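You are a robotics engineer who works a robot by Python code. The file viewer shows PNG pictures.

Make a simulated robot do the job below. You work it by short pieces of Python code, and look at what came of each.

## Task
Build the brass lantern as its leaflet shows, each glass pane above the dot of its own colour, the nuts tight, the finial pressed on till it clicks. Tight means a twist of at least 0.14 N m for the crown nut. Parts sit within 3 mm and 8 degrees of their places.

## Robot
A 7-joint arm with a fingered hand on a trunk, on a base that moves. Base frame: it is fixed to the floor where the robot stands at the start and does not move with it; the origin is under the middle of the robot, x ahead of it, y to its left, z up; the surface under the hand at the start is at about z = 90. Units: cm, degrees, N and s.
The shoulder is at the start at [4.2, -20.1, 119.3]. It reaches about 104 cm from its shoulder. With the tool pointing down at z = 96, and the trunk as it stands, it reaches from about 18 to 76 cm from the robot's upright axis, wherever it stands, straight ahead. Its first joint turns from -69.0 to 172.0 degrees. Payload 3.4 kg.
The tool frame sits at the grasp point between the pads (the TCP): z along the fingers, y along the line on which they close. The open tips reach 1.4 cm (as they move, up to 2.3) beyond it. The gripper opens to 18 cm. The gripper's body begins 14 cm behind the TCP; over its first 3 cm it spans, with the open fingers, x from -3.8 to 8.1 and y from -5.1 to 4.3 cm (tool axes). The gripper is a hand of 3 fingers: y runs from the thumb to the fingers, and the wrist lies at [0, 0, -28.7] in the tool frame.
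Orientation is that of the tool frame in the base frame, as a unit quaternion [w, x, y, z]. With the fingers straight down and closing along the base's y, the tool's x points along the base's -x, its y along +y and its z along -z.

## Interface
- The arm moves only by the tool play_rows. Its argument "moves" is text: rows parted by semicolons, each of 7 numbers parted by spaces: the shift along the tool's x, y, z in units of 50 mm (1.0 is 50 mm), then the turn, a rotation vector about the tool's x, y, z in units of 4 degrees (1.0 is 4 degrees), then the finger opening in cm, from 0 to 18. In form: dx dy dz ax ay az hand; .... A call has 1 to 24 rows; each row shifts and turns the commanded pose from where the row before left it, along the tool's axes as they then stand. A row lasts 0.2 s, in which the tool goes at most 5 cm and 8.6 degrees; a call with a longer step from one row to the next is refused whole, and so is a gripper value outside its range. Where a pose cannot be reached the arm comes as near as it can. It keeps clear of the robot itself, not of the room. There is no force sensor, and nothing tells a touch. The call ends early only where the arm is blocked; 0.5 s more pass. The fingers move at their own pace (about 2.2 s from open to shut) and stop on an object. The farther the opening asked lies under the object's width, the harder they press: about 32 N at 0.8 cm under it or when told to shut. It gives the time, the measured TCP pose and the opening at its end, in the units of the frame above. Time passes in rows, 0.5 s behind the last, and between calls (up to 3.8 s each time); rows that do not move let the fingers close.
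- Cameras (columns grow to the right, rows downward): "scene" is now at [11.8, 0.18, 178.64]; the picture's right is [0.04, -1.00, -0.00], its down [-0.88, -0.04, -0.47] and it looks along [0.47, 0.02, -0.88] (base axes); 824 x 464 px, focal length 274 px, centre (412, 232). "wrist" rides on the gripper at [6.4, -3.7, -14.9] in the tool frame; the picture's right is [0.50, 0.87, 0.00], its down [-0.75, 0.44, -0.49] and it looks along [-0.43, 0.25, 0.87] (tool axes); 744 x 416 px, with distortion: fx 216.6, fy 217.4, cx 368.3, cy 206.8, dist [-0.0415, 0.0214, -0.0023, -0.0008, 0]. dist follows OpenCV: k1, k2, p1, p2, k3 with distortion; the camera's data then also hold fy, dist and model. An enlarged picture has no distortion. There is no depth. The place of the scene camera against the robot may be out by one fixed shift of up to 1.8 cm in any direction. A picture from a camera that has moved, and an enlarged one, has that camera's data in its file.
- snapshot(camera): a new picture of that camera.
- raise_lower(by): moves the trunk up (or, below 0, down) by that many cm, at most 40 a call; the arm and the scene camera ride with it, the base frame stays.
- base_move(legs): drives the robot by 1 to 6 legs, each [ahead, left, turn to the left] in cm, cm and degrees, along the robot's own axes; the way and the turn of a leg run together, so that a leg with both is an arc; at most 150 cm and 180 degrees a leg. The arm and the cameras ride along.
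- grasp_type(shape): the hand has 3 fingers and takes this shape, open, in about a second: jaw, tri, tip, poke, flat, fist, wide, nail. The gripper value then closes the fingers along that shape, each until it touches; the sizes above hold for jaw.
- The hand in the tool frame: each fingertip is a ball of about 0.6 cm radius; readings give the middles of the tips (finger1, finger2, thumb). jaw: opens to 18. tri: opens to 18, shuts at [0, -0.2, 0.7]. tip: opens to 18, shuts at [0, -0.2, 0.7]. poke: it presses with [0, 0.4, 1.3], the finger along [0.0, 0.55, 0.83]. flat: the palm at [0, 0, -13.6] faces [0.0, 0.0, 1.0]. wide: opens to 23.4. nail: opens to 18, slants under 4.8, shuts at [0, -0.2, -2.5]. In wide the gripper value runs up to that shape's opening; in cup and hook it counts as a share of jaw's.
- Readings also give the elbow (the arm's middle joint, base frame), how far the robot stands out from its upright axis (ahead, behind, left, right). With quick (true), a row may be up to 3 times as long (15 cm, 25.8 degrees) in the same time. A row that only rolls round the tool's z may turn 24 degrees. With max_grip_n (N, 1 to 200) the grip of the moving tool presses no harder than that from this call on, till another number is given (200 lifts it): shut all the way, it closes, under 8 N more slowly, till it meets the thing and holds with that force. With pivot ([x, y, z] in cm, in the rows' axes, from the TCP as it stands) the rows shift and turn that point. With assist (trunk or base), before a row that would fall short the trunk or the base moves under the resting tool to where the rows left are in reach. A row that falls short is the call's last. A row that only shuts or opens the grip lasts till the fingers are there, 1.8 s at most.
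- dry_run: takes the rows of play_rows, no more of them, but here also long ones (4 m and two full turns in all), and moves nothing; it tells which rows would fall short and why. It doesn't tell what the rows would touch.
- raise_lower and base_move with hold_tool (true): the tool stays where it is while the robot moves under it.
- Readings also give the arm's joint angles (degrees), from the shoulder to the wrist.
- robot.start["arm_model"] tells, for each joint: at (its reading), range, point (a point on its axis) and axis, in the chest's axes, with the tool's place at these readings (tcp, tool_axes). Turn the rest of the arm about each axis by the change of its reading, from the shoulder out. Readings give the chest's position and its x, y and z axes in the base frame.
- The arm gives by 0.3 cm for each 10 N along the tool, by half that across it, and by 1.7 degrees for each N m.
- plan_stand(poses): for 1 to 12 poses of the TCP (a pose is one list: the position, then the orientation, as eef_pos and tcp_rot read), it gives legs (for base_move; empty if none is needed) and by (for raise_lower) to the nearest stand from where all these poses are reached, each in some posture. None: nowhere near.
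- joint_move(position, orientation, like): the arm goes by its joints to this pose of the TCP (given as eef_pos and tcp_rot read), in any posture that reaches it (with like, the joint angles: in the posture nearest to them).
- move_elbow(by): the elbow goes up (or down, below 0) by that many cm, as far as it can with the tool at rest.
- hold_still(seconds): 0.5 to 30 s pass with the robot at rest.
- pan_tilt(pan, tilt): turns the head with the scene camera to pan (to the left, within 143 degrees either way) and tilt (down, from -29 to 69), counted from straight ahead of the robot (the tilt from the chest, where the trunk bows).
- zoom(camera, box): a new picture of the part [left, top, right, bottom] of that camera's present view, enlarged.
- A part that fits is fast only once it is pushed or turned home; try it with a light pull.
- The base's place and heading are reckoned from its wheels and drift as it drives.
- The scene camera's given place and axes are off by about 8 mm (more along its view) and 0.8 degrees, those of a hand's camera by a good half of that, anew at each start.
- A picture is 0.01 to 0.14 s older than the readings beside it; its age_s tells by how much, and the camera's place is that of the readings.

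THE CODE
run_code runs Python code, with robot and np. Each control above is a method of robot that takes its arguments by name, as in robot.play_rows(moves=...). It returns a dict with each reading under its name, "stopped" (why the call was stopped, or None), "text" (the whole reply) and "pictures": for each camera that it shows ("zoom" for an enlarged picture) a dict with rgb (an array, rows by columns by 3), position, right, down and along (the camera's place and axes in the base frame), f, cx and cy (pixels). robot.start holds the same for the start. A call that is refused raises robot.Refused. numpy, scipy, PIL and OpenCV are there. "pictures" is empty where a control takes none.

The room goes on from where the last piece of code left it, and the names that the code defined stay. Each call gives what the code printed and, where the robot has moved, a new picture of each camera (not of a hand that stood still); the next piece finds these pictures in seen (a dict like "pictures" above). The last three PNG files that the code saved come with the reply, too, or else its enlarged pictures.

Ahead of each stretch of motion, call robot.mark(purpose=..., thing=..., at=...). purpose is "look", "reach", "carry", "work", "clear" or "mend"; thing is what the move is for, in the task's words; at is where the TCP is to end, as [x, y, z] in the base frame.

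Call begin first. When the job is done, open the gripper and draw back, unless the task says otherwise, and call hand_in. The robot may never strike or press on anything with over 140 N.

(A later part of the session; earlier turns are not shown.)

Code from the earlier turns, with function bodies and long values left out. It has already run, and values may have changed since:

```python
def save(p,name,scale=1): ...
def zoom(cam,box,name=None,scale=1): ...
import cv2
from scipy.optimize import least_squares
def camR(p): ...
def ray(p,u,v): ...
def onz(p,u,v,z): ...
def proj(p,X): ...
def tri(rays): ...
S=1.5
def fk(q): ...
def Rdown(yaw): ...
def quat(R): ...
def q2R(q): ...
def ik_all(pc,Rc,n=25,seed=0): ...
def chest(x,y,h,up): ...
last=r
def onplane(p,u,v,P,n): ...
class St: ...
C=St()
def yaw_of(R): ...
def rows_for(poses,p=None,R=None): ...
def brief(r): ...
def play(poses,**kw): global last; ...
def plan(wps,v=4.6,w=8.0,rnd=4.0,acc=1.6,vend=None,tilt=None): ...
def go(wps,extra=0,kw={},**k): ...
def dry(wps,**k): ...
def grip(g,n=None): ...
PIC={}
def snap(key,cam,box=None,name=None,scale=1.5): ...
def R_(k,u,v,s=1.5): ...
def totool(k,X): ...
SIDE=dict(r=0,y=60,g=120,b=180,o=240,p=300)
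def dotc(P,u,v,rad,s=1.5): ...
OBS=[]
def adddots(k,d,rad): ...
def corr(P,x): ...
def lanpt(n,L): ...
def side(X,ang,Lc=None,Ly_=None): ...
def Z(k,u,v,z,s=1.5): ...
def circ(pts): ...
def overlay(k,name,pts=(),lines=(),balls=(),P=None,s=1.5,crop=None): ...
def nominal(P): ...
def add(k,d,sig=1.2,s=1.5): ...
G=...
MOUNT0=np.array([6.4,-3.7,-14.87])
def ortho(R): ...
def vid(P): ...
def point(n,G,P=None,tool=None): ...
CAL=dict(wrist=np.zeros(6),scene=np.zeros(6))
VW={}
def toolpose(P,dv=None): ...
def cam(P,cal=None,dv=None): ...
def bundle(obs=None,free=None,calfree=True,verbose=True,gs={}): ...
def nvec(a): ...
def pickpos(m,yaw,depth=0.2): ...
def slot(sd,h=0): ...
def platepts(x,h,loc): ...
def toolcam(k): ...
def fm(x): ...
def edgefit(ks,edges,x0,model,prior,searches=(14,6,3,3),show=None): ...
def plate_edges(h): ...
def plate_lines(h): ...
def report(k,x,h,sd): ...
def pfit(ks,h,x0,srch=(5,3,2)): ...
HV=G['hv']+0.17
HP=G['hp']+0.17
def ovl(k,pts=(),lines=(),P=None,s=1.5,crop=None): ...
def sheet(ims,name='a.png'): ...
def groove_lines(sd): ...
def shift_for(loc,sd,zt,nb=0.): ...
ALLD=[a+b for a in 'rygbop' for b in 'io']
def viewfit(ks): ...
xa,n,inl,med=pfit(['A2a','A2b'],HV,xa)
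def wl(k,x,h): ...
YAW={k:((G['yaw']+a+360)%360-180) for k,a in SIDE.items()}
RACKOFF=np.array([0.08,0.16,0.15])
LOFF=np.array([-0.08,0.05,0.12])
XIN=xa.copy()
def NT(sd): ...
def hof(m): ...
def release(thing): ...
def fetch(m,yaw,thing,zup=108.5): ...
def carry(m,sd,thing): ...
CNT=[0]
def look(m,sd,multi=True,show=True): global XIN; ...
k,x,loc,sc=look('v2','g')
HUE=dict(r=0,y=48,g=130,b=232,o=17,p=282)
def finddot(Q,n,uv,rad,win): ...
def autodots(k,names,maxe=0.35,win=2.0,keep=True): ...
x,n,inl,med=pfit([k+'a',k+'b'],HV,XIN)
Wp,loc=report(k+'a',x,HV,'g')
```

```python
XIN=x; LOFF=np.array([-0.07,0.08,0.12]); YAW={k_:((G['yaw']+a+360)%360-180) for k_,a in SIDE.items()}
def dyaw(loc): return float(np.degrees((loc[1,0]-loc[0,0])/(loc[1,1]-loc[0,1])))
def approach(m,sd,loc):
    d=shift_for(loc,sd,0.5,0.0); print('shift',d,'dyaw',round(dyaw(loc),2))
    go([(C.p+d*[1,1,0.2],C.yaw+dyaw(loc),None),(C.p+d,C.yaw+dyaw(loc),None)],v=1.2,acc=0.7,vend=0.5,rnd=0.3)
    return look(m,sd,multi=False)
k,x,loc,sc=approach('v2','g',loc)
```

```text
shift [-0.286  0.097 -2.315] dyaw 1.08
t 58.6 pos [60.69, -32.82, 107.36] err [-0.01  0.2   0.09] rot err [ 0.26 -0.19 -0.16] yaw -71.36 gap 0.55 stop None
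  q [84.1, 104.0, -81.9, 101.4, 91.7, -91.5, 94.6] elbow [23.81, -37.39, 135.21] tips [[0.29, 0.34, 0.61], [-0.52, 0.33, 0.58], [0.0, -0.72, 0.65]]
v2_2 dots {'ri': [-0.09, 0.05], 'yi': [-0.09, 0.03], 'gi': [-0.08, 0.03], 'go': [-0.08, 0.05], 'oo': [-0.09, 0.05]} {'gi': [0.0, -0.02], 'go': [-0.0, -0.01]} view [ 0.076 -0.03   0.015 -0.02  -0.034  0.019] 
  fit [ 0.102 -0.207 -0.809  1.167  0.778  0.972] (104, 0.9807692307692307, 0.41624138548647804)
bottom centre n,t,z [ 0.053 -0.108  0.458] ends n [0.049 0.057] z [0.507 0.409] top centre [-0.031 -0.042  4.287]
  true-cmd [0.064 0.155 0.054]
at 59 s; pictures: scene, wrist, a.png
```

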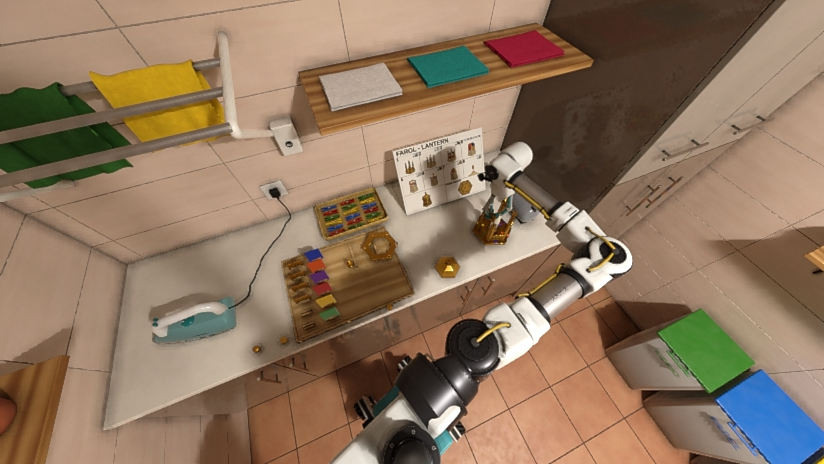

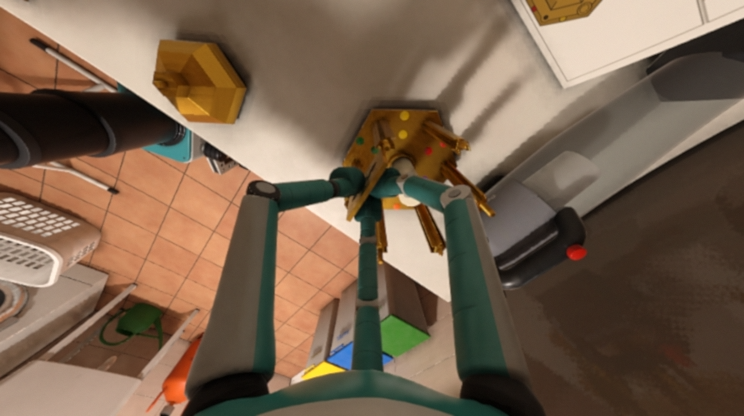

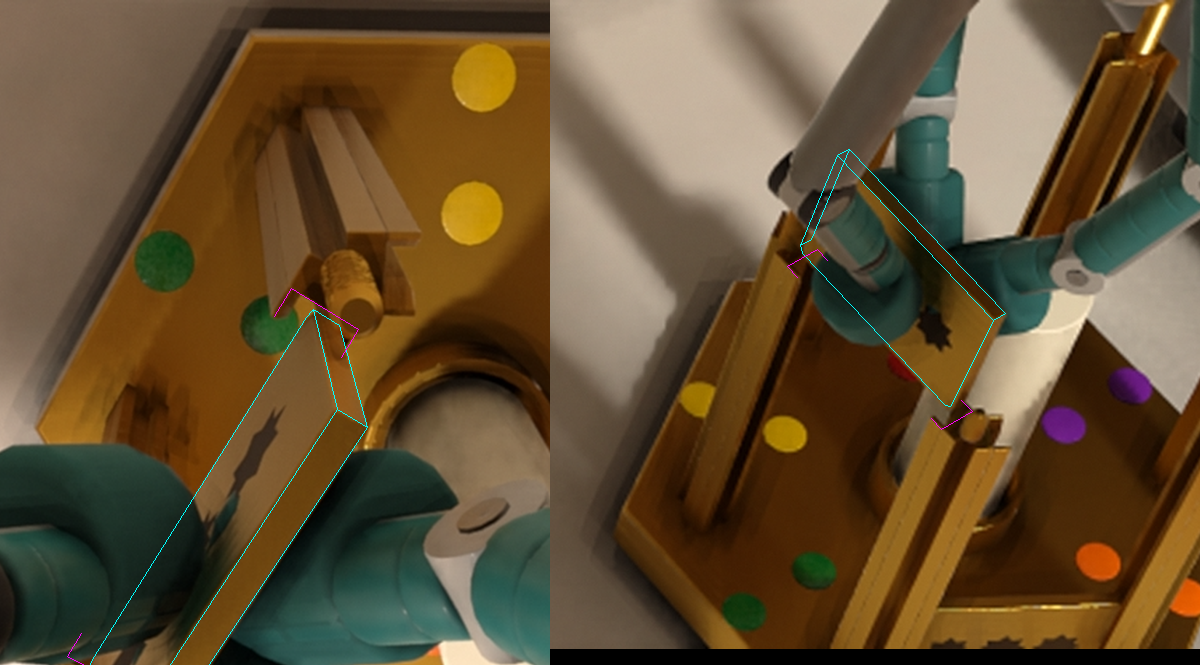

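```python
def insert(m,sd,loc):
    nn,tt=NT(sd); b=loc[:2].mean(0); tp=loc[2:].mean(0); h=hof(m); pin=tp+(b-tp)*1.3/h
    z0=C.p[2]; e0=last['eef_pos'][2]-C.p[2]
    p1=C.p-0.8*b[1]*tt-0.6*b[0]*nn
    r=go([(p1+[0,0,-0.3],None,None),(p1+[0,0,-b[2]-0.85],None,None)],v=0.5,acc=0.35,rnd=0.1)
    if r['stopped'] or r['eef_pos'][2]-C.p[2]>0.45: raise Exception('entry')
    p2=p1+(0.6*b[0]-0.8*pin[0]-0.02)*nn+(0.8*b[1]-0.8*(0.5*b[1]+0.5*pin[1]))*tt
    drop=b[2]+G['H']-(0 if m[0]=='v' else HV)+0.12
    r=go([([p2[0],p2[1],z0-b[2]-min(h-0.8,drop-2)],None,None),([p2[0],p2[1],z0-drop],None,None)],v=1.5,acc=0.6,vend=0.35,rnd=0.5)
    if r['stopped'] or r['eef_pos'][2]-C.p[2]>0.55: raise Exception('slide')
    return r
def seatview(m,sd):
    k=m+'_seat'; snap(k+'w','wrist',[300,100,470,250]); snap(k+'c','scene',[465,195,535,252])
    nn,tt=NT(sd); z0=0 if m[0]=='v' else HV; z1=z0+hof(m); c=slot(sd); w2=G['w']/2
    ls=[([c+0.18*nn+w2*tt+[0,0,z1],c+0.18*nn-w2*tt+[0,0,z1]],(0,255,255)),([c+0.18*nn+w2*tt+[0,0,z0],c+0.18*nn-w2*tt+[0,0,z0]],(255,0,255))]
    sheet([ovl(k+'w',lines=ls,s=1.5,crop=(250,0,800,624)),ovl(k+'c',lines=ls,s=1.4,crop=(200,0,850,624))],'b.png')
insert('v2','g',loc); seatview('v2','g')
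```

```text
t 59.9 pos [60.62, -33.0, 106.13] err [-0.01  0.08  0.17] rot err [ 0.26 -0.19 -0.16] yaw -71.36 gap 0.55 stop None
  q [83.3, 104.3, -83.1, 101.5, 91.5, -89.3, 94.5] elbow [23.41, -37.13, 135.24] tips [[0.29, 0.34, 0.61], [-0.52, 0.33, 0.58], [0.0, -0.72, 0.65]]
t 62.6 pos [60.58, -32.91, 94.85] err [-0.06  0.15  0.24] rot err [ 0.28 -0.3  -0.16] yaw -71.36 gap 0.56 stop None
  q [75.4, 101.6, -93.4, 99.2, 89.8, -71.4, 94.8] elbow [25.07, -36.62, 134.98] tips [[0.29, 0.34, 0.61], [-0.52, 0.33, 0.58], [0.0, -0.72, 0.65]]
at 63 s; pictures: scene, wrist, b.png
```

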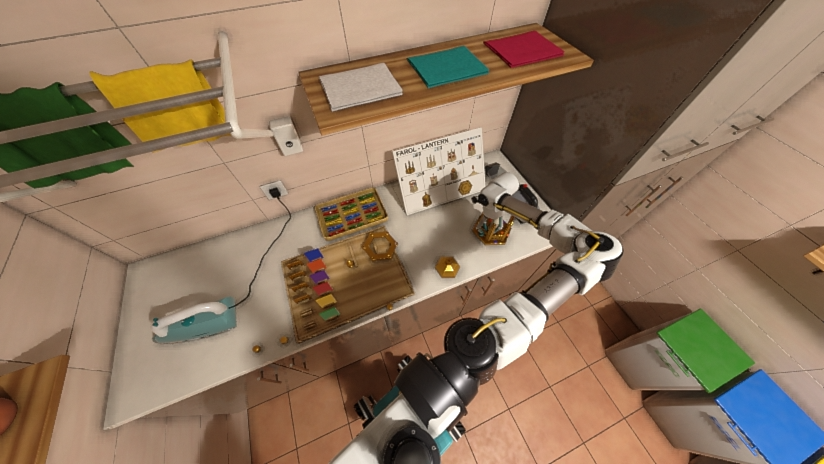

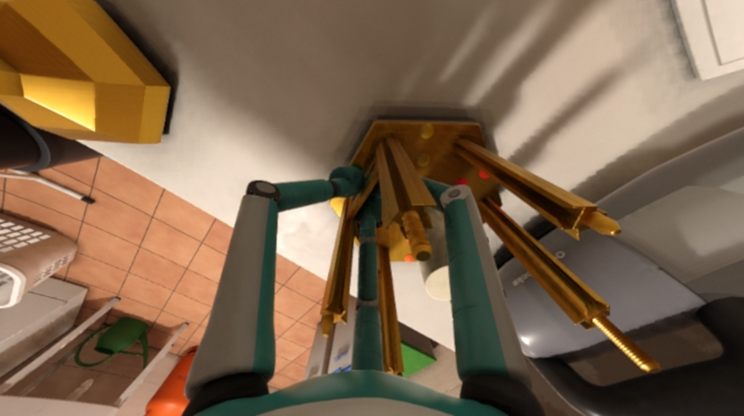

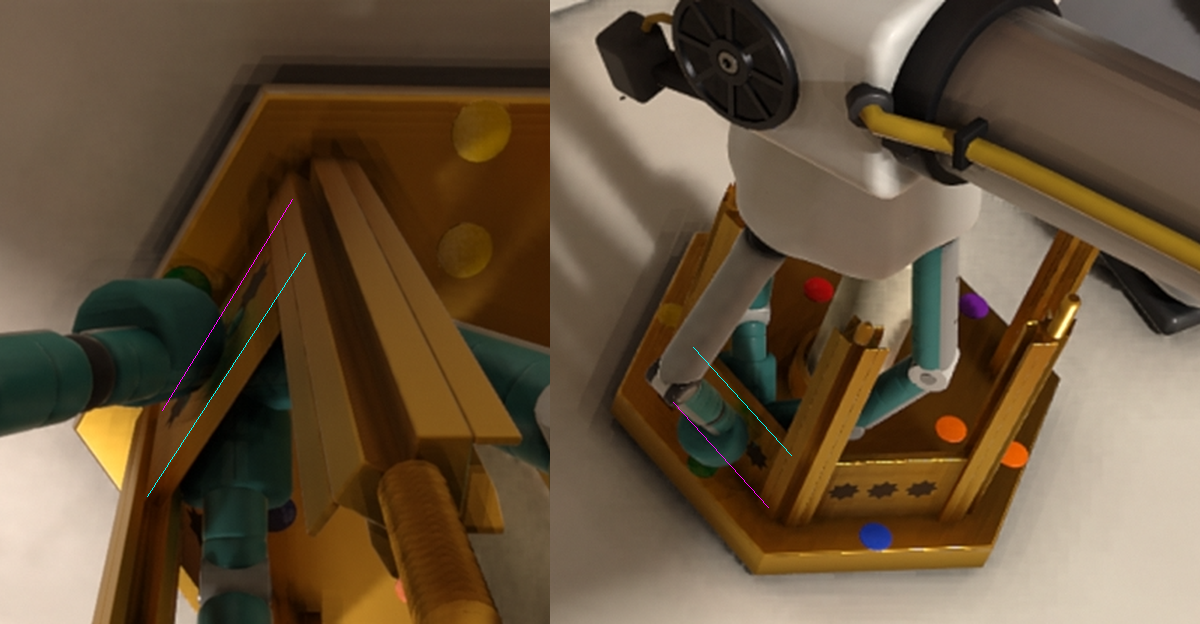

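```python
def good(k,sc):
    nd=len([o for o in OBS if o[0]==k+'w']); ok=sc>=88 and nd>=3
    if not ok: print('NOT GOOD',sc,nd)
    return ok
release('vent panel 2'); fetch('v3',9,'vent panel 3'); carry('v3','y','vent panel 3')
k,x,loc,sc=look('v3','y')
if good(k,sc): k,x,loc,sc=approach('v3','y',loc)
```

```text
t 64.4 pos [60.71, -33.02, 94.77] err [0.07 0.04 0.06] rot err [ 0.28 -0.3  -0.16] yaw -71.36 gap 1.42 stop None
  q [75.4, 101.5, -93.5, 99.1, 89.9, -71.3, 94.8] elbow [25.07, -36.62, 134.98] tips [[1.19, 0.75, 0.74], [-1.14, 0.71, 0.74], [0.01, -1.39, 0.73]]
t 70.4 pos [50.6, 45.16, 94.12] err [0.08 0.29 0.24] rot err [ 0.34 -0.14 -0.04] yaw 9.24 gap 1.51 stop None
  q [77.8, 17.0, -91.8, 94.6, 77.2, -85.5, 95.0] elbow [49.0, 8.25, 126.4] tips [[1.29, 0.76, 0.77], [-1.14, 0.71, 0.74], [-0.05, -1.45, 0.91]]
t 71.4 pos [50.61, 45.17, 94.09] err [0.09 0.3  0.21] rot err [ 0.34 -0.14 -0.04] yaw 9.24 gap 0.4 stop None
  q [77.7, 17.0, -91.8, 94.6, 77.2, -85.5, 95.0] elbow [49.0, 8.25, 126.4] tips [[0.46, 0.38, 0.8], [-0.74, 0.48, 0.71], [-0.01, -0.98, 0.74]]
t 77.6 pos [66.2, -34.08, 109.78] err [-0.14  0.11 -0.08] rot err [-0.23 -0.28  0.27] yaw -131.94 gap 0.56 stop None
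  q [80.9, 95.5, -74.1, 88.4, 90.0, -96.2, 150.9] elbow [29.1, -35.13, 135.1] tips [[0.29, 0.39, 0.73], [-0.55, 0.43, 0.63], [0.01, -0.82, 0.58]]
v3_3 dots {'ri': [-0.14, 0.13], 'yi': [-0.13, 0.12], 'oi': [-0.11, 0.12], 'pi': [-0.15, 0.13]} {} view [ 0.115 -0.103  0.    -0.053 -0.053  0.017] 
  fit [-0.167 -0.206 -0.549  0.504  0.798  1.376] (101, 1.0, 0.10021427024055674)
bottom centre n,t,z [-0.073  0.095  2.693] ends n [-0.128 -0.018] z [2.752 2.634] top centre [-0.106  0.175  6.522]
  true-cmd [-0.06   0.096 -0.036]
shift [ 0.12  -0.01  -2.193] dyaw 1.11
t 79.4 pos [66.41, -34.15, 107.7] err [-0.05  0.05  0.03] rot err [ 0.28 -0.23  0.03] yaw -131.07 gap 0.56 stop None
  q [79.2, 95.5, -75.6, 87.9, 90.6, -93.0, 149.5] elbow [28.96, -35.09, 134.8] tips [[0.29, 0.39, 0.73], [-0.55, 0.43, 0.63], [0.01, -0.82, 0.58]]
v3_4 dots {'ri': [-0.07, 0.08], 'yi': [-0.07, 0.09], 'pi': [-0.09, 0.08]} {} view [ 0.061 -0.075 -0.015 -0.031 -0.03   0.02 ] 
  fit [-0.155 -0.216 -0.591  0.576  1.193  1.294] (103, 1.0, 0.058164180939637704)
bottom centre n,t,z [ 0.007 -0.115  0.639] ends n [-0.004  0.019] z [0.7   0.579] top centre [-0.054 -0.034  4.468]
  true-cmd [-0.002  0.009  0.059]
at 79 s; pictures: scene, wrist, a.png
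```

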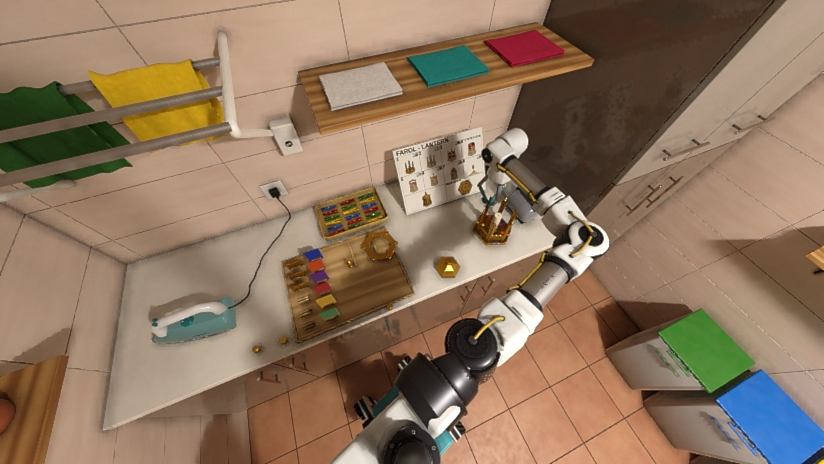

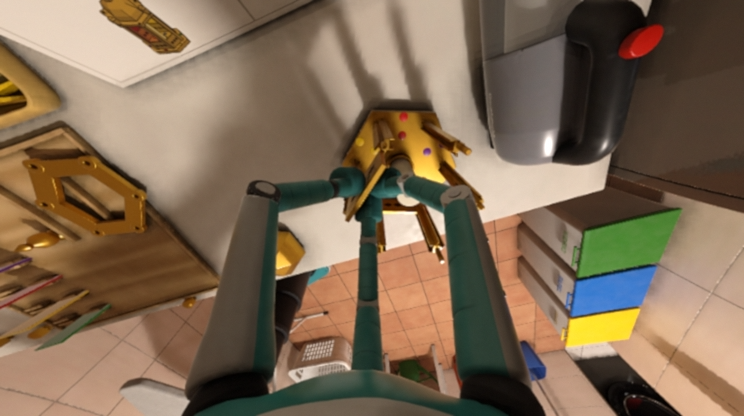

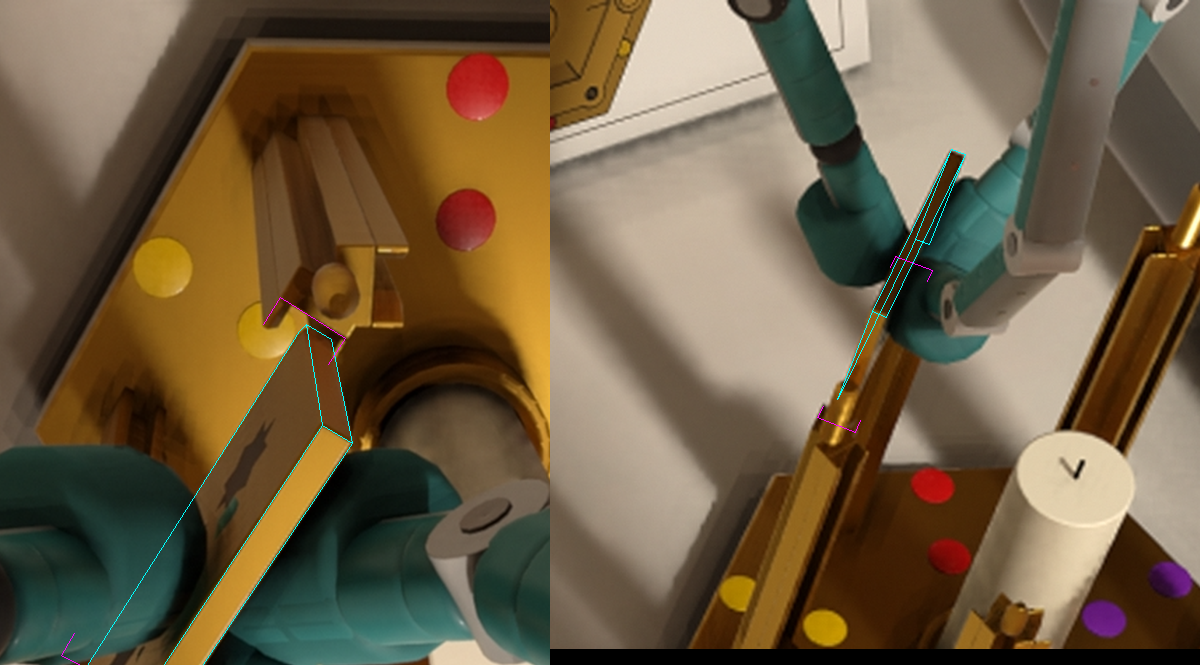

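```python
insert('v3','y',loc); seatview('v3','y')
s=bundle(verbose=False); print({k_:round(float(G[k_]),3) for k_ in list(G)[:19]},CAL)
YAW={k_:((G['yaw']+a+360)%360-180) for k_,a in SIDE.items()}
release('vent panel 3'); fetch('v4',9,'vent panel 4'); carry('v4','o','vent panel 4')
k,x,loc,sc=look('v4','o')
if good(k,sc): k,x,loc,sc=approach('v4','o',loc)
```

```text
t 80.8 pos [66.25, -34.02, 106.22] err [-0.14  0.13  0.04] rot err [ 0.28 -0.23 -0.01] yaw -131.11 gap 0.6 stop None
  q [78.0, 95.8, -76.7, 88.4, 90.9, -90.6, 149.9] elbow [28.75, -35.15, 135.05] tips [[0.43, 0.49, 0.75], [-0.41, 0.39, 0.57], [0.01, -0.82, 0.58]]
t 83.2 pos [66.36, -33.96, 95.0] err [-0.05  0.19  0.18] rot err [ 0.28 -0.23  0.03] yaw -131.07 gap 0.6 stop None
  q [68.8, 93.6, -84.6, 86.1, 92.2, -73.7, 149.3] elbow [30.07, -34.67, 133.95] tips [[0.24, 0.44, 0.72], [-0.41, 0.39, 0.57], [0.01, -0.82, 0.58]]
{'x': 62.52, 'y': -38.156, 'z': 91.904, 'yaw': -12.178, 'ri': 4.485, 'ro': 6.931, 'ap': 5.874, 'hw': 0.492, 'te': 2.51, 'tk': 2.906, 'H': 12.075, 'Rk': 6.793, 'Hs': 14.195, 'Hp': 12.973, 'w': 5.69, 'th': 0.363, 'hv': 3.655, 'hp': 7.738, 'z0': 90.765} {'wrist': array([ 0.067,  0.485, -0.801,  0.55 ,  0.006,  0.064]), 'scene': array([ 0.162,  0.982, -1.134,  0.686,  0.169,  0.122])}
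t 84.9 pos [66.35, -34.05, 95.1] err [-0.06  0.1   0.18] rot err [ 0.28 -0.23  0.03] yaw -131.07 gap 1.52 stop None
  q [68.7, 93.5, -84.6, 85.9, 92.2, -73.6, 149.2] elbow [30.22, -34.63, 134.0] tips [[1.18, 0.76, 0.74], [-1.23, 0.69, 0.68], [0.01, -1.35, 0.68]]
t 92.0 pos [55.79, 45.8, 94.24] err [0.19 0.09 0.27] rot err [ 0.26 -0.22  0.1 ] yaw 9.49 gap 1.62 stop None
  q [76.7, 15.1, -87.4, 84.4, 76.6, -87.6, 85.7] elbow [48.83, 9.73, 125.26] tips [[1.24, 0.71, 0.63], [-1.23, 0.69, 0.68], [0.0, -1.41, 0.7]]
t 93.3 pos [55.8, 45.76, 94.27] err [0.2  0.05 0.3 ] rot err [ 0.28 -0.38  0.1 ] yaw 9.49 gap 0.63 stop None
  q [76.7, 15.2, -87.4, 84.6, 76.5, -87.6, 85.8] elbow [48.68, 9.37, 125.66] tips [[0.43, 0.28, 0.6], [-0.48, 0.29, 0.58], [0.01, -0.87, 0.56]]
t 99.5 pos [58.81, -42.12, 110.01] err [-0.06  0.22  0.02] rot err [ 0.07 -0.15 -0.17] yaw 47.65 gap 0.62 stop None
  q [80.8, 106.9, -75.7, 90.3, 92.5, -94.9, -38.0] elbow [21.78, -37.46, 135.92] tips [[0.43, 0.28, 0.6], [-0.42, 0.32, 0.58], [0.01, -0.87, 0.56]]
v4_5 dots {'ro': [0.06, -0.0], 'yi': [-0.05, 0.02], 'gi': [0.0, -0.02], 'bo': [0.01, -0.01], 'oi': [0.04, 0.01], 'oo': [0.03, 0.02]} {} view [-0.015 -0.007  0.014  0.018  0.019 -0.047] 
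  fit [ 0.076 -0.267 -0.546  1.425  0.437  1.19 ] (103, 1.0, 0.11253888304960769)
bottom centre n,t,z [-0.033 -0.101  2.76 ] ends n [-0.101  0.034] z [2.778 2.743] top centre [-0.119 -0.076  6.59 ]
  true-cmd [-0.03   0.121  0.034]
shift [ 0.053 -0.092 -2.26 ] dyaw 1.36
t 100.9 pos [58.99, -42.23, 107.81] err [0.07 0.21 0.08] rot err [ 0.11 -0.04 -0.04] yaw 49.14 gap 0.62 stop None
  q [79.7, 106.9, -78.3, 90.1, 92.8, -91.4, -39.7] elbow [21.78, -37.46, 135.92] tips [[0.43, 0.28, 0.6], [-0.42, 0.32, 0.58], [0.01, -0.87, 0.56]]
v4_6 dots {'ro': [0.13, 0.1], 'gi': [0.15, 0.08], 'bo': [0.15, 0.09], 'oi': [0.19, 0.09]} {'ro': [-0.01, -0.02]} view [-0.14  -0.079 -0.001 -0.031  0.043 -0.016] 
  fit [ 0.075 -0.267 -0.536  1.419  0.32   1.221] (103, 0.9902912621359223, 0.05701874140227003)
bottom centre n,t,z [-0.024  0.046  0.596] ends n [-0.016 -0.033] z [0.612 0.579] top centre [-0.113  0.067  4.425]
  true-cmd [0.013 0.12  0.139]
at 101 s; pictures: scene, wrist, b.png, a.png
```

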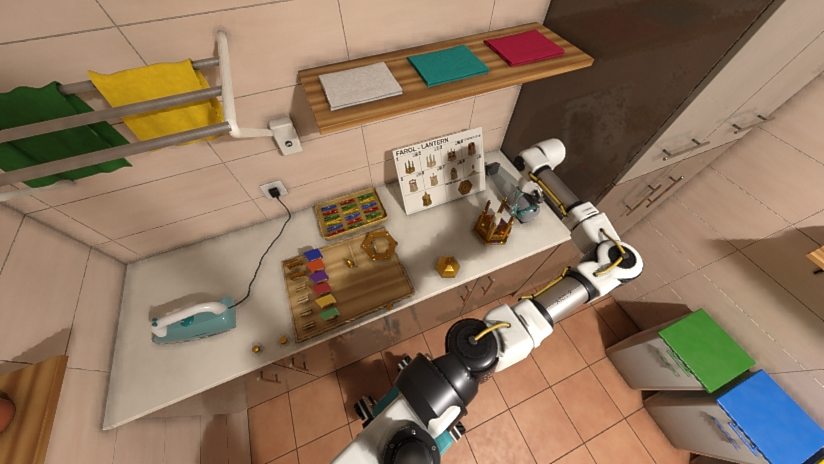

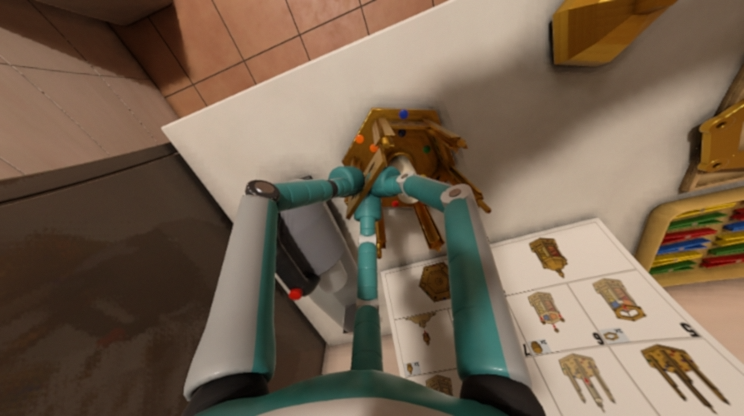

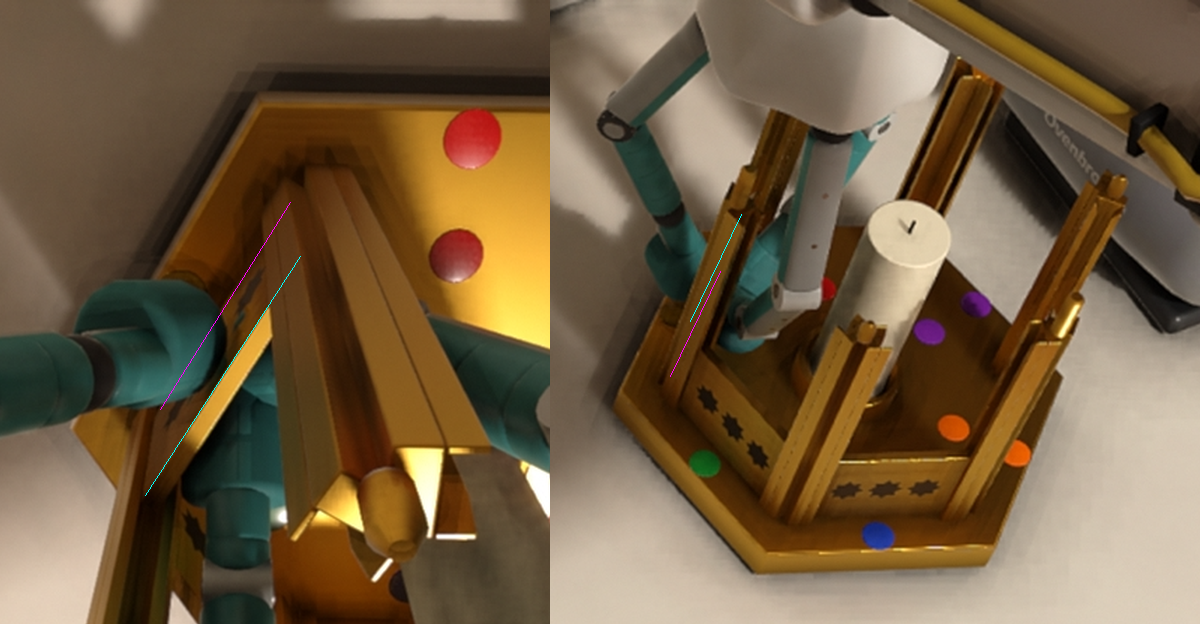

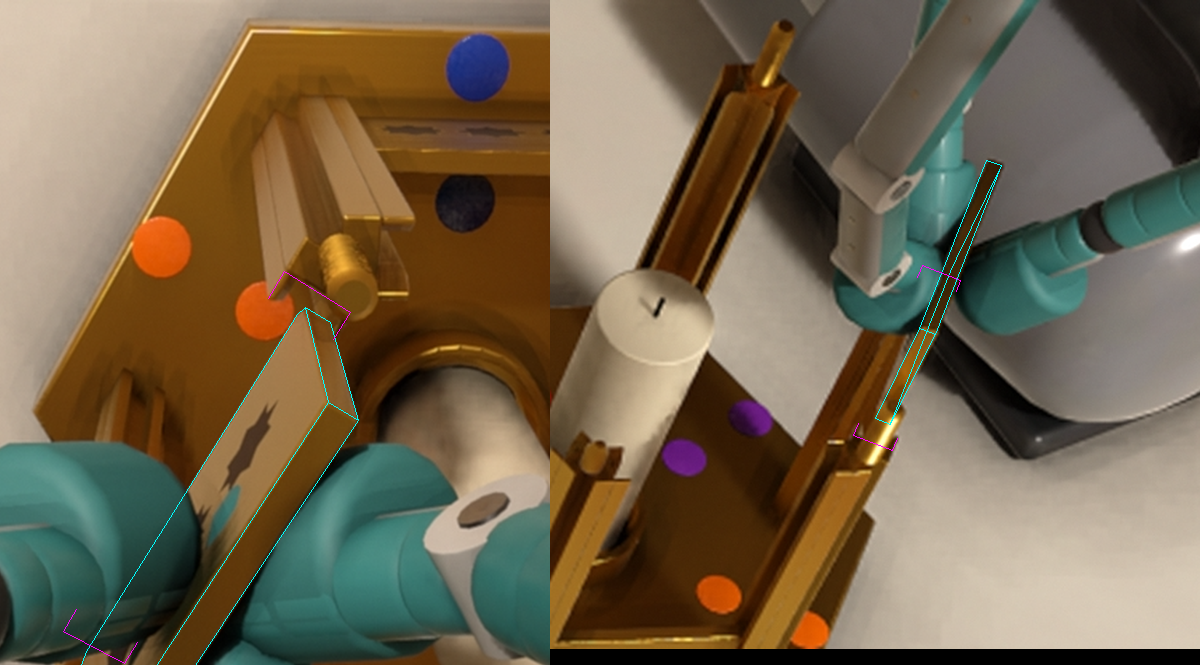

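```python
snap('O1full','wrist')
# thumb geometry from the side view of the vent-3 seat picture
Q=cam('v3_seatc'); p,Rt=cam('v3_seatw')['tool']
for nme,(u,v),off in [('knuckle',(615,124),0.8),('knuckle outer',(597,122),0.),('hub',(672,218),0.4),('prox top',(700,35),0)]:
    o,d=ray(Q,(u-550+200)/1.4,v/1.4); n=Rt[:,0]; sgn=np.sign((o-p)@n); X=o+d*((p+sgn*off*n-o)@n)/(d@n); print(nme,Rt.T@(X-p))
def thumb_balls(sd,zt,op=0.5):
    nn,tt=NT(sd); c=slot(sd)-0.25*nn; c[2]=zt
    return [(c+nn*(3.4+op)+[0,0,1.8],0.9),(c+nn*(4.4+op)+[0,0,4],0.8),(c+nn*(5.5+op*.7)+[0,0,6.3],1.1),(c+nn*(2+op)+[0,0,0.3],1.2)]
def balllines(P,balls,col):
    out=[]
    for X,rr in balls:
        w=X-P['position']; w/=np.linalg.norm(w); a=np.cross(w,[0.3,0.5,0.1]); a/=np.linalg.norm(a); b=np.cross(w,a)
        out.append(([X+rr*(a*np.cos(t)+b*np.sin(t)) for t in np.linspace(0,6.284,30)],col))
    return out
ims=[]
for kk,cr in [('O1full',(600,350,1100,950)),('L2full',(850,350,1350,950)),('A1full',(900,350,1400,950))]:
    P=cam(kk); ims.append(ovl(kk,lines=balllines(P,thumb_balls('o',95),(255,255,0))+balllines(P,thumb_balls('p',95),(255,0,255)),s=3,crop=cr))
sheet(ims)
snap('vac','scene',[480,165,560,245]); P=cam('vac')
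sheet([ovl('vac',lines=balllines(P,thumb_balls('o',95),(255,255,0))+balllines(P,thumb_balls('p',95),(255,0,255)),s=1.4,crop=(200,0,950,650))],'b.png')
```

```text
knuckle [-0.8   -5.622 -7.603]
knuckle outer [ 0.    -6.377 -6.357]
hub [-0.4   -2.578 -3.098]
prox top [  0.     -3.783 -12.902]
at 101 s; pictures: a.png, b.png
```

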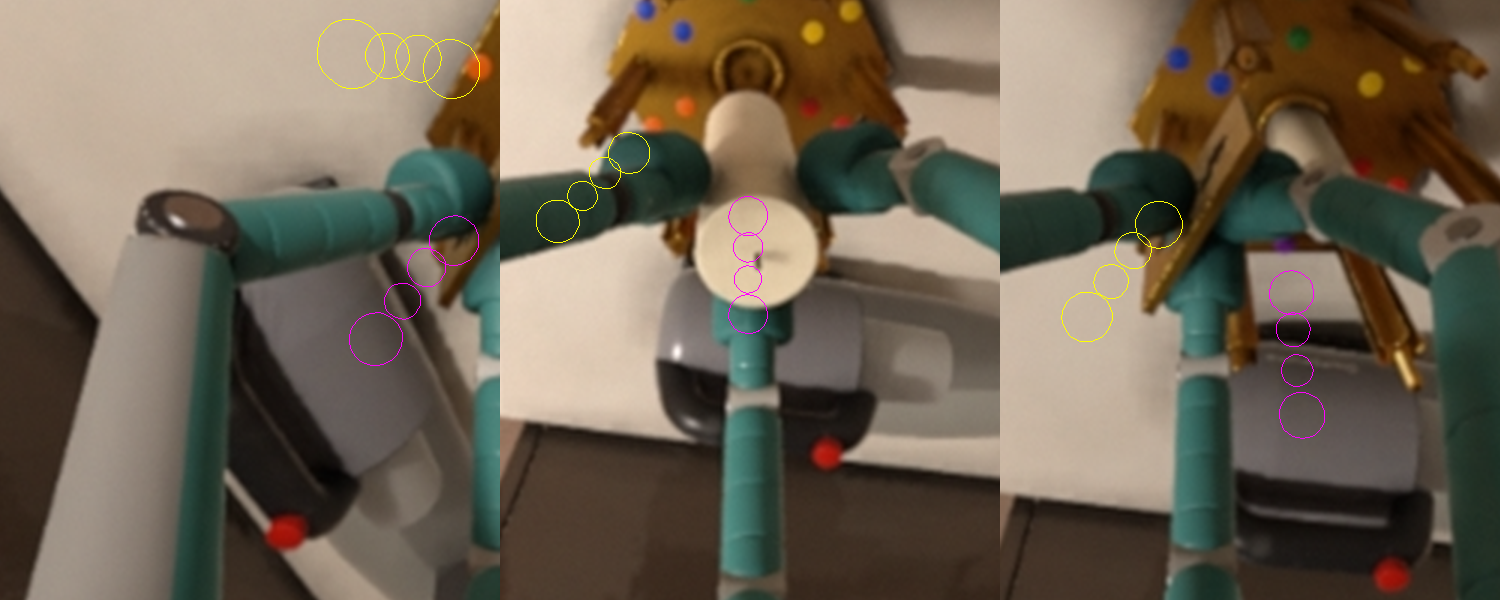

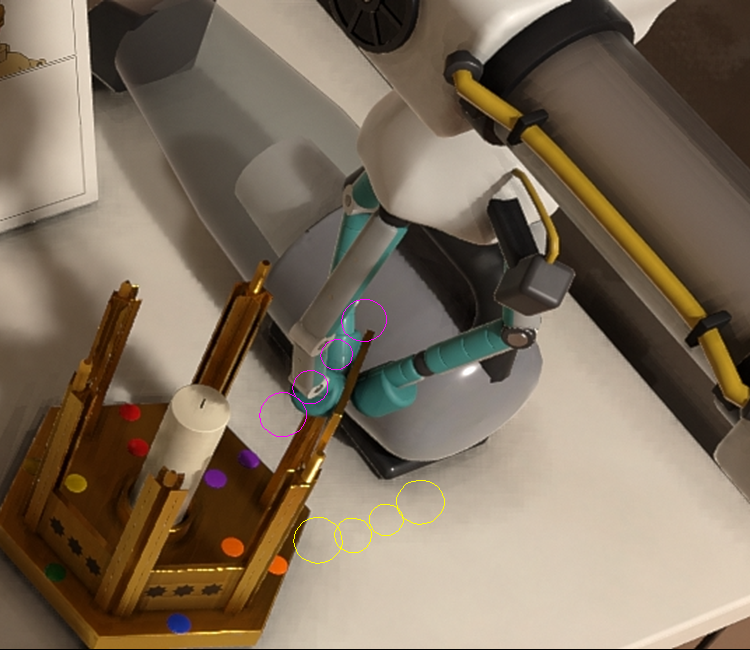

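```python
print('text O',tri([ray(cam('L2s2'),781/S,133/S),ray(cam('A1w'),748/S,615/S)]))
print('button',tri([ray(cam('L2full'),392,268),ray(cam('O1full'),295,294),ray(cam('A1full'),430,309),ray(cam('L3full'),405,341)]))
snap('vacw','wrist',[255,165,395,335],'a.png')
sil=[('A1w',650/S,570/S),('A1w',780/S,580/S),('L2w',660/S,463/S),('L2w',690/S,468/S),('L2w',480/S,453/S),('O1full',(600+380)/3,(350+295)/3),('O1full',(600+440)/3,(350+400)/3),('L2s2',752/S,100/S),('L2s2',880/S,300/S),('vac',(200+430)/1.4,215/1.4),('L1',990/S,60/S),('L1',1090/S,180/S),('L1',750/S,130/S)]
sil=[s_ for s_ in sil if not(s_[0]=='vac')]
def fc(x):
    a=nvec(x[1]); P0=np.array([70,x[0],x[2]]); e=[]
    for kk,u,v in sil:
        o,d=ray(cam(kk),u,v); n=np.cross(a,d); n/=np.linalg.norm(n); e.append(abs((P0-o)@n)-x[3])
    return np.array(e)
s=least_squares(fc,[-56,-10,96,5.5],loss='soft_l1',f_scale=0.3); print(s.x,s.fun.round(2)); VAC=s.x
a=nvec(VAC[1]); P0=np.array([70,VAC[0],VAC[2]])
for X,rr in thumb_balls('p',95): d=X-P0; print(X,np.linalg.norm(d-(d@a)*a)-VAC[3]-rr)
```

```text
text O (array([ 68.908, -48.181,  97.283]), [0.1, 0.1])
button (array([ 72.389, -54.343, 105.138]), [0.01, 0.03, 0.12, 0.09])
[-55.301   9.033  94.52    5.043] [ 0.86  1.15  0.62  0.57 -0.16 -0.38 -0.15 -0.84 -0.04  0.04 -0.04 -0.74]
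[ 65.435 -47.223  96.8  ] 3.0458854481651536
[ 65.741 -48.175  99.   ] 3.071141365335774
[ 66.031 -49.079 101.3  ] 3.4366541032884252
[ 65.006 -45.89   95.3  ] 3.8656752539811388
at 101 s; pictures: a.png
```

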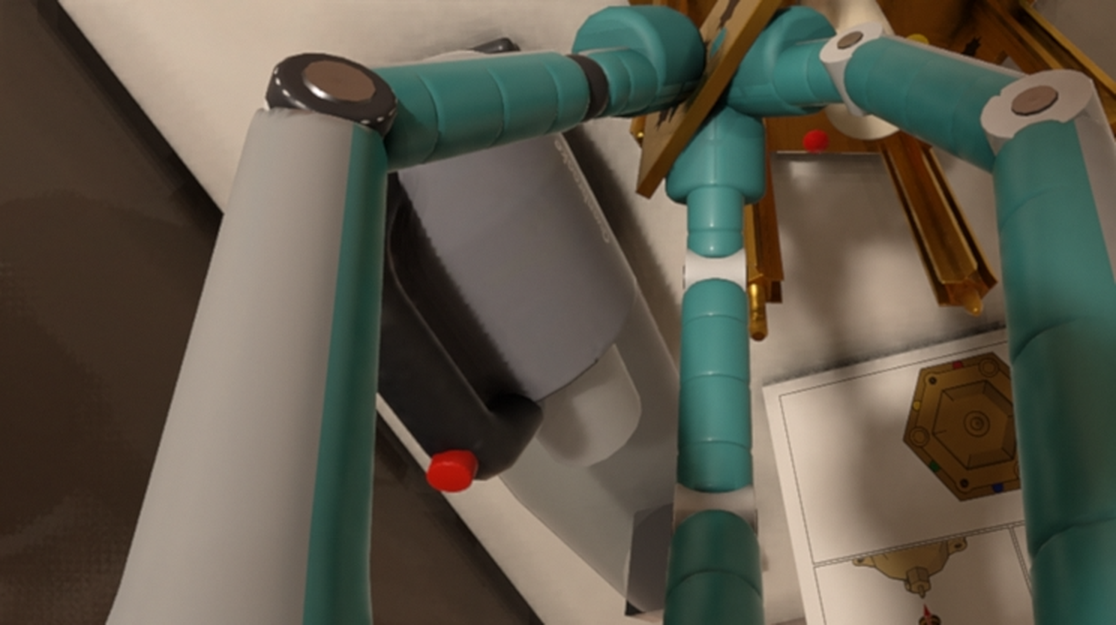

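```python
tO=tri([ray(cam('L2s2'),781/S,133/S),ray(cam('A1w'),748/S,615/S),ray(cam('vacw'),605/S,236/S)]); te=tri([ray(cam('A1w'),641/S,607/S),ray(cam('vacw'),559/S,145/S)]); print(tO,te)
for z_ in (90.5,91.5): print('stand corner',onz(cam('vac'),(388+200)/1.4,477/1.4,z_),onz(cam('vacw'),508/S,38/S,z_))
print('stand',tri([ray(cam('vac'),(388+200)/1.4,474/1.4),ray(cam('vacw'),508/S,40/S)]))
sil=[('A1w',650/S,578/S),('A1w',780/S,588/S),('vacw',600/S,205/S),('vacw',632/S,275/S),('vacw',565/S,137/S),('L2s2',880/S,300/S),('L2s2',790/S,190/S),('L1',990/S,45/S),('L1',1085/S,170/S)]
def fc2(x):
    a=nvec(x[1]); P0=np.array([70,x[0],x[2]]); e=list(fc(x))
    for X in (tO[0],te[0]): d=X-P0; e.append(np.linalg.norm(d-(d@a)*a)-x[3])
    d=np.array([72.39,-54.34,0])-P0; e.append(np.cross(a,d)[2]); return np.array(e)
s=least_squares(fc2,[-55,6,95.5,5],loss='soft_l1',f_scale=0.3); print(s.x,s.fun.round(2)); VAC=s.x
a=nvec(VAC[1]); P0=np.array([70,VAC[0],VAC[2]])
for X,rr in thumb_balls('p',95): d=X-P0; print(X,np.linalg.norm(d-(d@a)*a)-VAC[3]-rr)
```

```text
(array([ 69.858, -49.219,  95.734]), [0.07, 0.22, 0.14]) (array([ 65.297, -49.971,  95.773]), [0.01, 0.01])
stand corner [ 62.394 -52.596  90.5  ] [ 62.22  -52.386  90.5  ]
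stand corner [ 61.858 -51.966  91.5  ] [ 61.903 -52.039  91.5  ]
stand (array([ 61.99 , -52.033,  91.562]), [0.02, 0.02])
[-54.605   8.013  95.496   5.236] [ 0.22  0.59 -0.02 -0.12 -0.08 -0.3  -0.12  0.11 -0.16  0.12  0.02 -0.07]
[ 65.435 -47.223  96.8  ] 1.9163560310059702
[ 65.741 -48.175  99.   ] 1.7567925915599962
[ 66.031 -49.079 101.3  ] 2.0293187778454214
[ 65.006 -45.89   95.3  ] 2.891720667434588
at 101 s; pictures: none, as the robot has not moved
```

```python
insert('v4','o',loc); seatview('v4','o')
RACKOFF=np.array([0.13,0.17,0.2])
release('vent panel 4'); fetch('v5',189,'vent panel 5'); carry('v5','p','vent panel 5')
k,x,loc,sc=look('v5','p')
if good(k,sc): k,x,loc,sc=approach('v5','p',loc)
```

```text
t 102.1 pos [58.98, -42.12, 106.34] err [0.1  0.3  0.06] rot err [ 0.04  0.11 -0.04] yaw 49.14 gap 0.62 stop None
  q [78.9, 107.0, -80.0, 90.5, 93.0, -88.9, -39.5] elbow [21.78, -37.46, 135.92] tips [[0.43, 0.28, 0.6], [-0.42, 0.32, 0.58], [0.01, -0.87, 0.56]]
t 104.7 pos [58.97, -42.3, 95.15] err [0.11 0.14 0.21] rot err [ 0.09 -0.4  -0.04] yaw 49.14 gap 0.62 stop None
  q [75.1, 104.5, -93.8, 88.8, 93.9, -71.1, -39.6] elbow [23.43, -37.08, 135.65] tips [[0.43, 0.28, 0.6], [-0.48, 0.15, 0.63], [0.01, -0.87, 0.56]]
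t 106.1 pos [59.06, -42.12, 94.99] err [ 0.2   0.32 -0.05] rot err [-0.01 -0.36  0.07] yaw 49.25 gap 1.37 stop None
  q [75.0, 104.4, -93.8, 88.6, 94.0, -71.0, -39.7] elbow [23.43, -37.08, 135.65] tips [[1.07, 0.69, 0.67], [-1.22, 0.68, 0.68], [0.0, -1.31, 0.74]]
t 113.1 pos [60.41, 46.71, 94.14] err [0.11 0.25 0.22] rot err [ 0.35 -0.3  -0.17] yaw -170.76 gap 1.42 stop None
  q [78.3, 12.1, -87.9, 73.5, 78.4, -86.0, -101.8] elbow [48.43, 11.67, 125.95] tips [[1.19, 0.68, 0.72], [-1.22, 0.68, 0.68], [0.0, -1.31, 0.74]]
t 114.2 pos [60.46, 46.67, 94.11] err [0.16 0.21 0.19] rot err [ 0.35 -0.3  -0.17] yaw -170.76 gap 0.31 stop None
  q [78.3, 12.1, -87.9, 73.5, 78.3, -86.0, -101.8] elbow [48.15, 11.53, 126.31] tips [[0.39, 0.39, 0.7], [-0.54, 0.39, 0.68], [0.02, -0.75, 0.72]]
t 120.0 pos [64.18, -43.65, 110.05] err [-0.11 -0.14  0.06] rot err [-0.29 -0.39 -0.1 ] yaw 107.72 gap 0.33 stop None
  q [77.6, 97.8, -70.8, 76.4, 89.5, -96.3, -103.2] elbow [27.66, -35.69, 135.38] tips [[0.34, 0.4, 0.77], [-0.49, 0.33, 0.6], [0.01, -0.74, 0.61]]
v5_7 dots {'gi': [0.03, -0.03], 'oi': [0.03, 0.02], 'pi': [0.0, 0.02], 'po': [-0.01, 0.01]} {} view [-0.013 -0.019  0.046  0.004  0.01   0.022] 
  fit [-0.092 -0.234 -0.581  0.134  1.514  0.712] (103, 1.0, 0.10533501602348663)
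bottom centre n,t,z [ 0.133 -0.087  2.935] ends n [0.094 0.172] z [2.998 2.872] top centre [ 0.107 -0.002  6.764]
  true-cmd [-0.094 -0.144  0.171]
shift [ 0.043  0.153 -2.435] dyaw 0.79
t 121.2 pos [64.34, -43.35, 107.65] err [0.01 0.01 0.1 ] rot err [ 0.17 -0.32  0.14] yaw 108.76 gap 0.33 stop None
  q [75.1, 98.0, -73.7, 76.8, 91.5, -91.3, -103.7] elbow [27.35, -35.8, 135.93] tips [[0.34, 0.4, 0.77], [-0.49, 0.33, 0.6], [0.01, -0.74, 0.61]]
v5_8 dots {'oi': [0.13, 0.0], 'pi': [0.11, 0.01], 'po': [0.11, 0.0]} {} view [-0.099 -0.003  0.001 -0.002  0.045  0.007] 
  fit [-0.111 -0.234 -0.585  0.243  2.171  0.687] (103, 1.0, 0.14273351044380014)
bottom centre n,t,z [-0.181  0.136  0.445] ends n [-0.17  -0.191] z [0.538 0.351] top centre [-0.192  0.262  4.273]
  true-cmd [0.001 0.064 0.113]
at 121 s; pictures: scene, wrist, b.png, a.png
```

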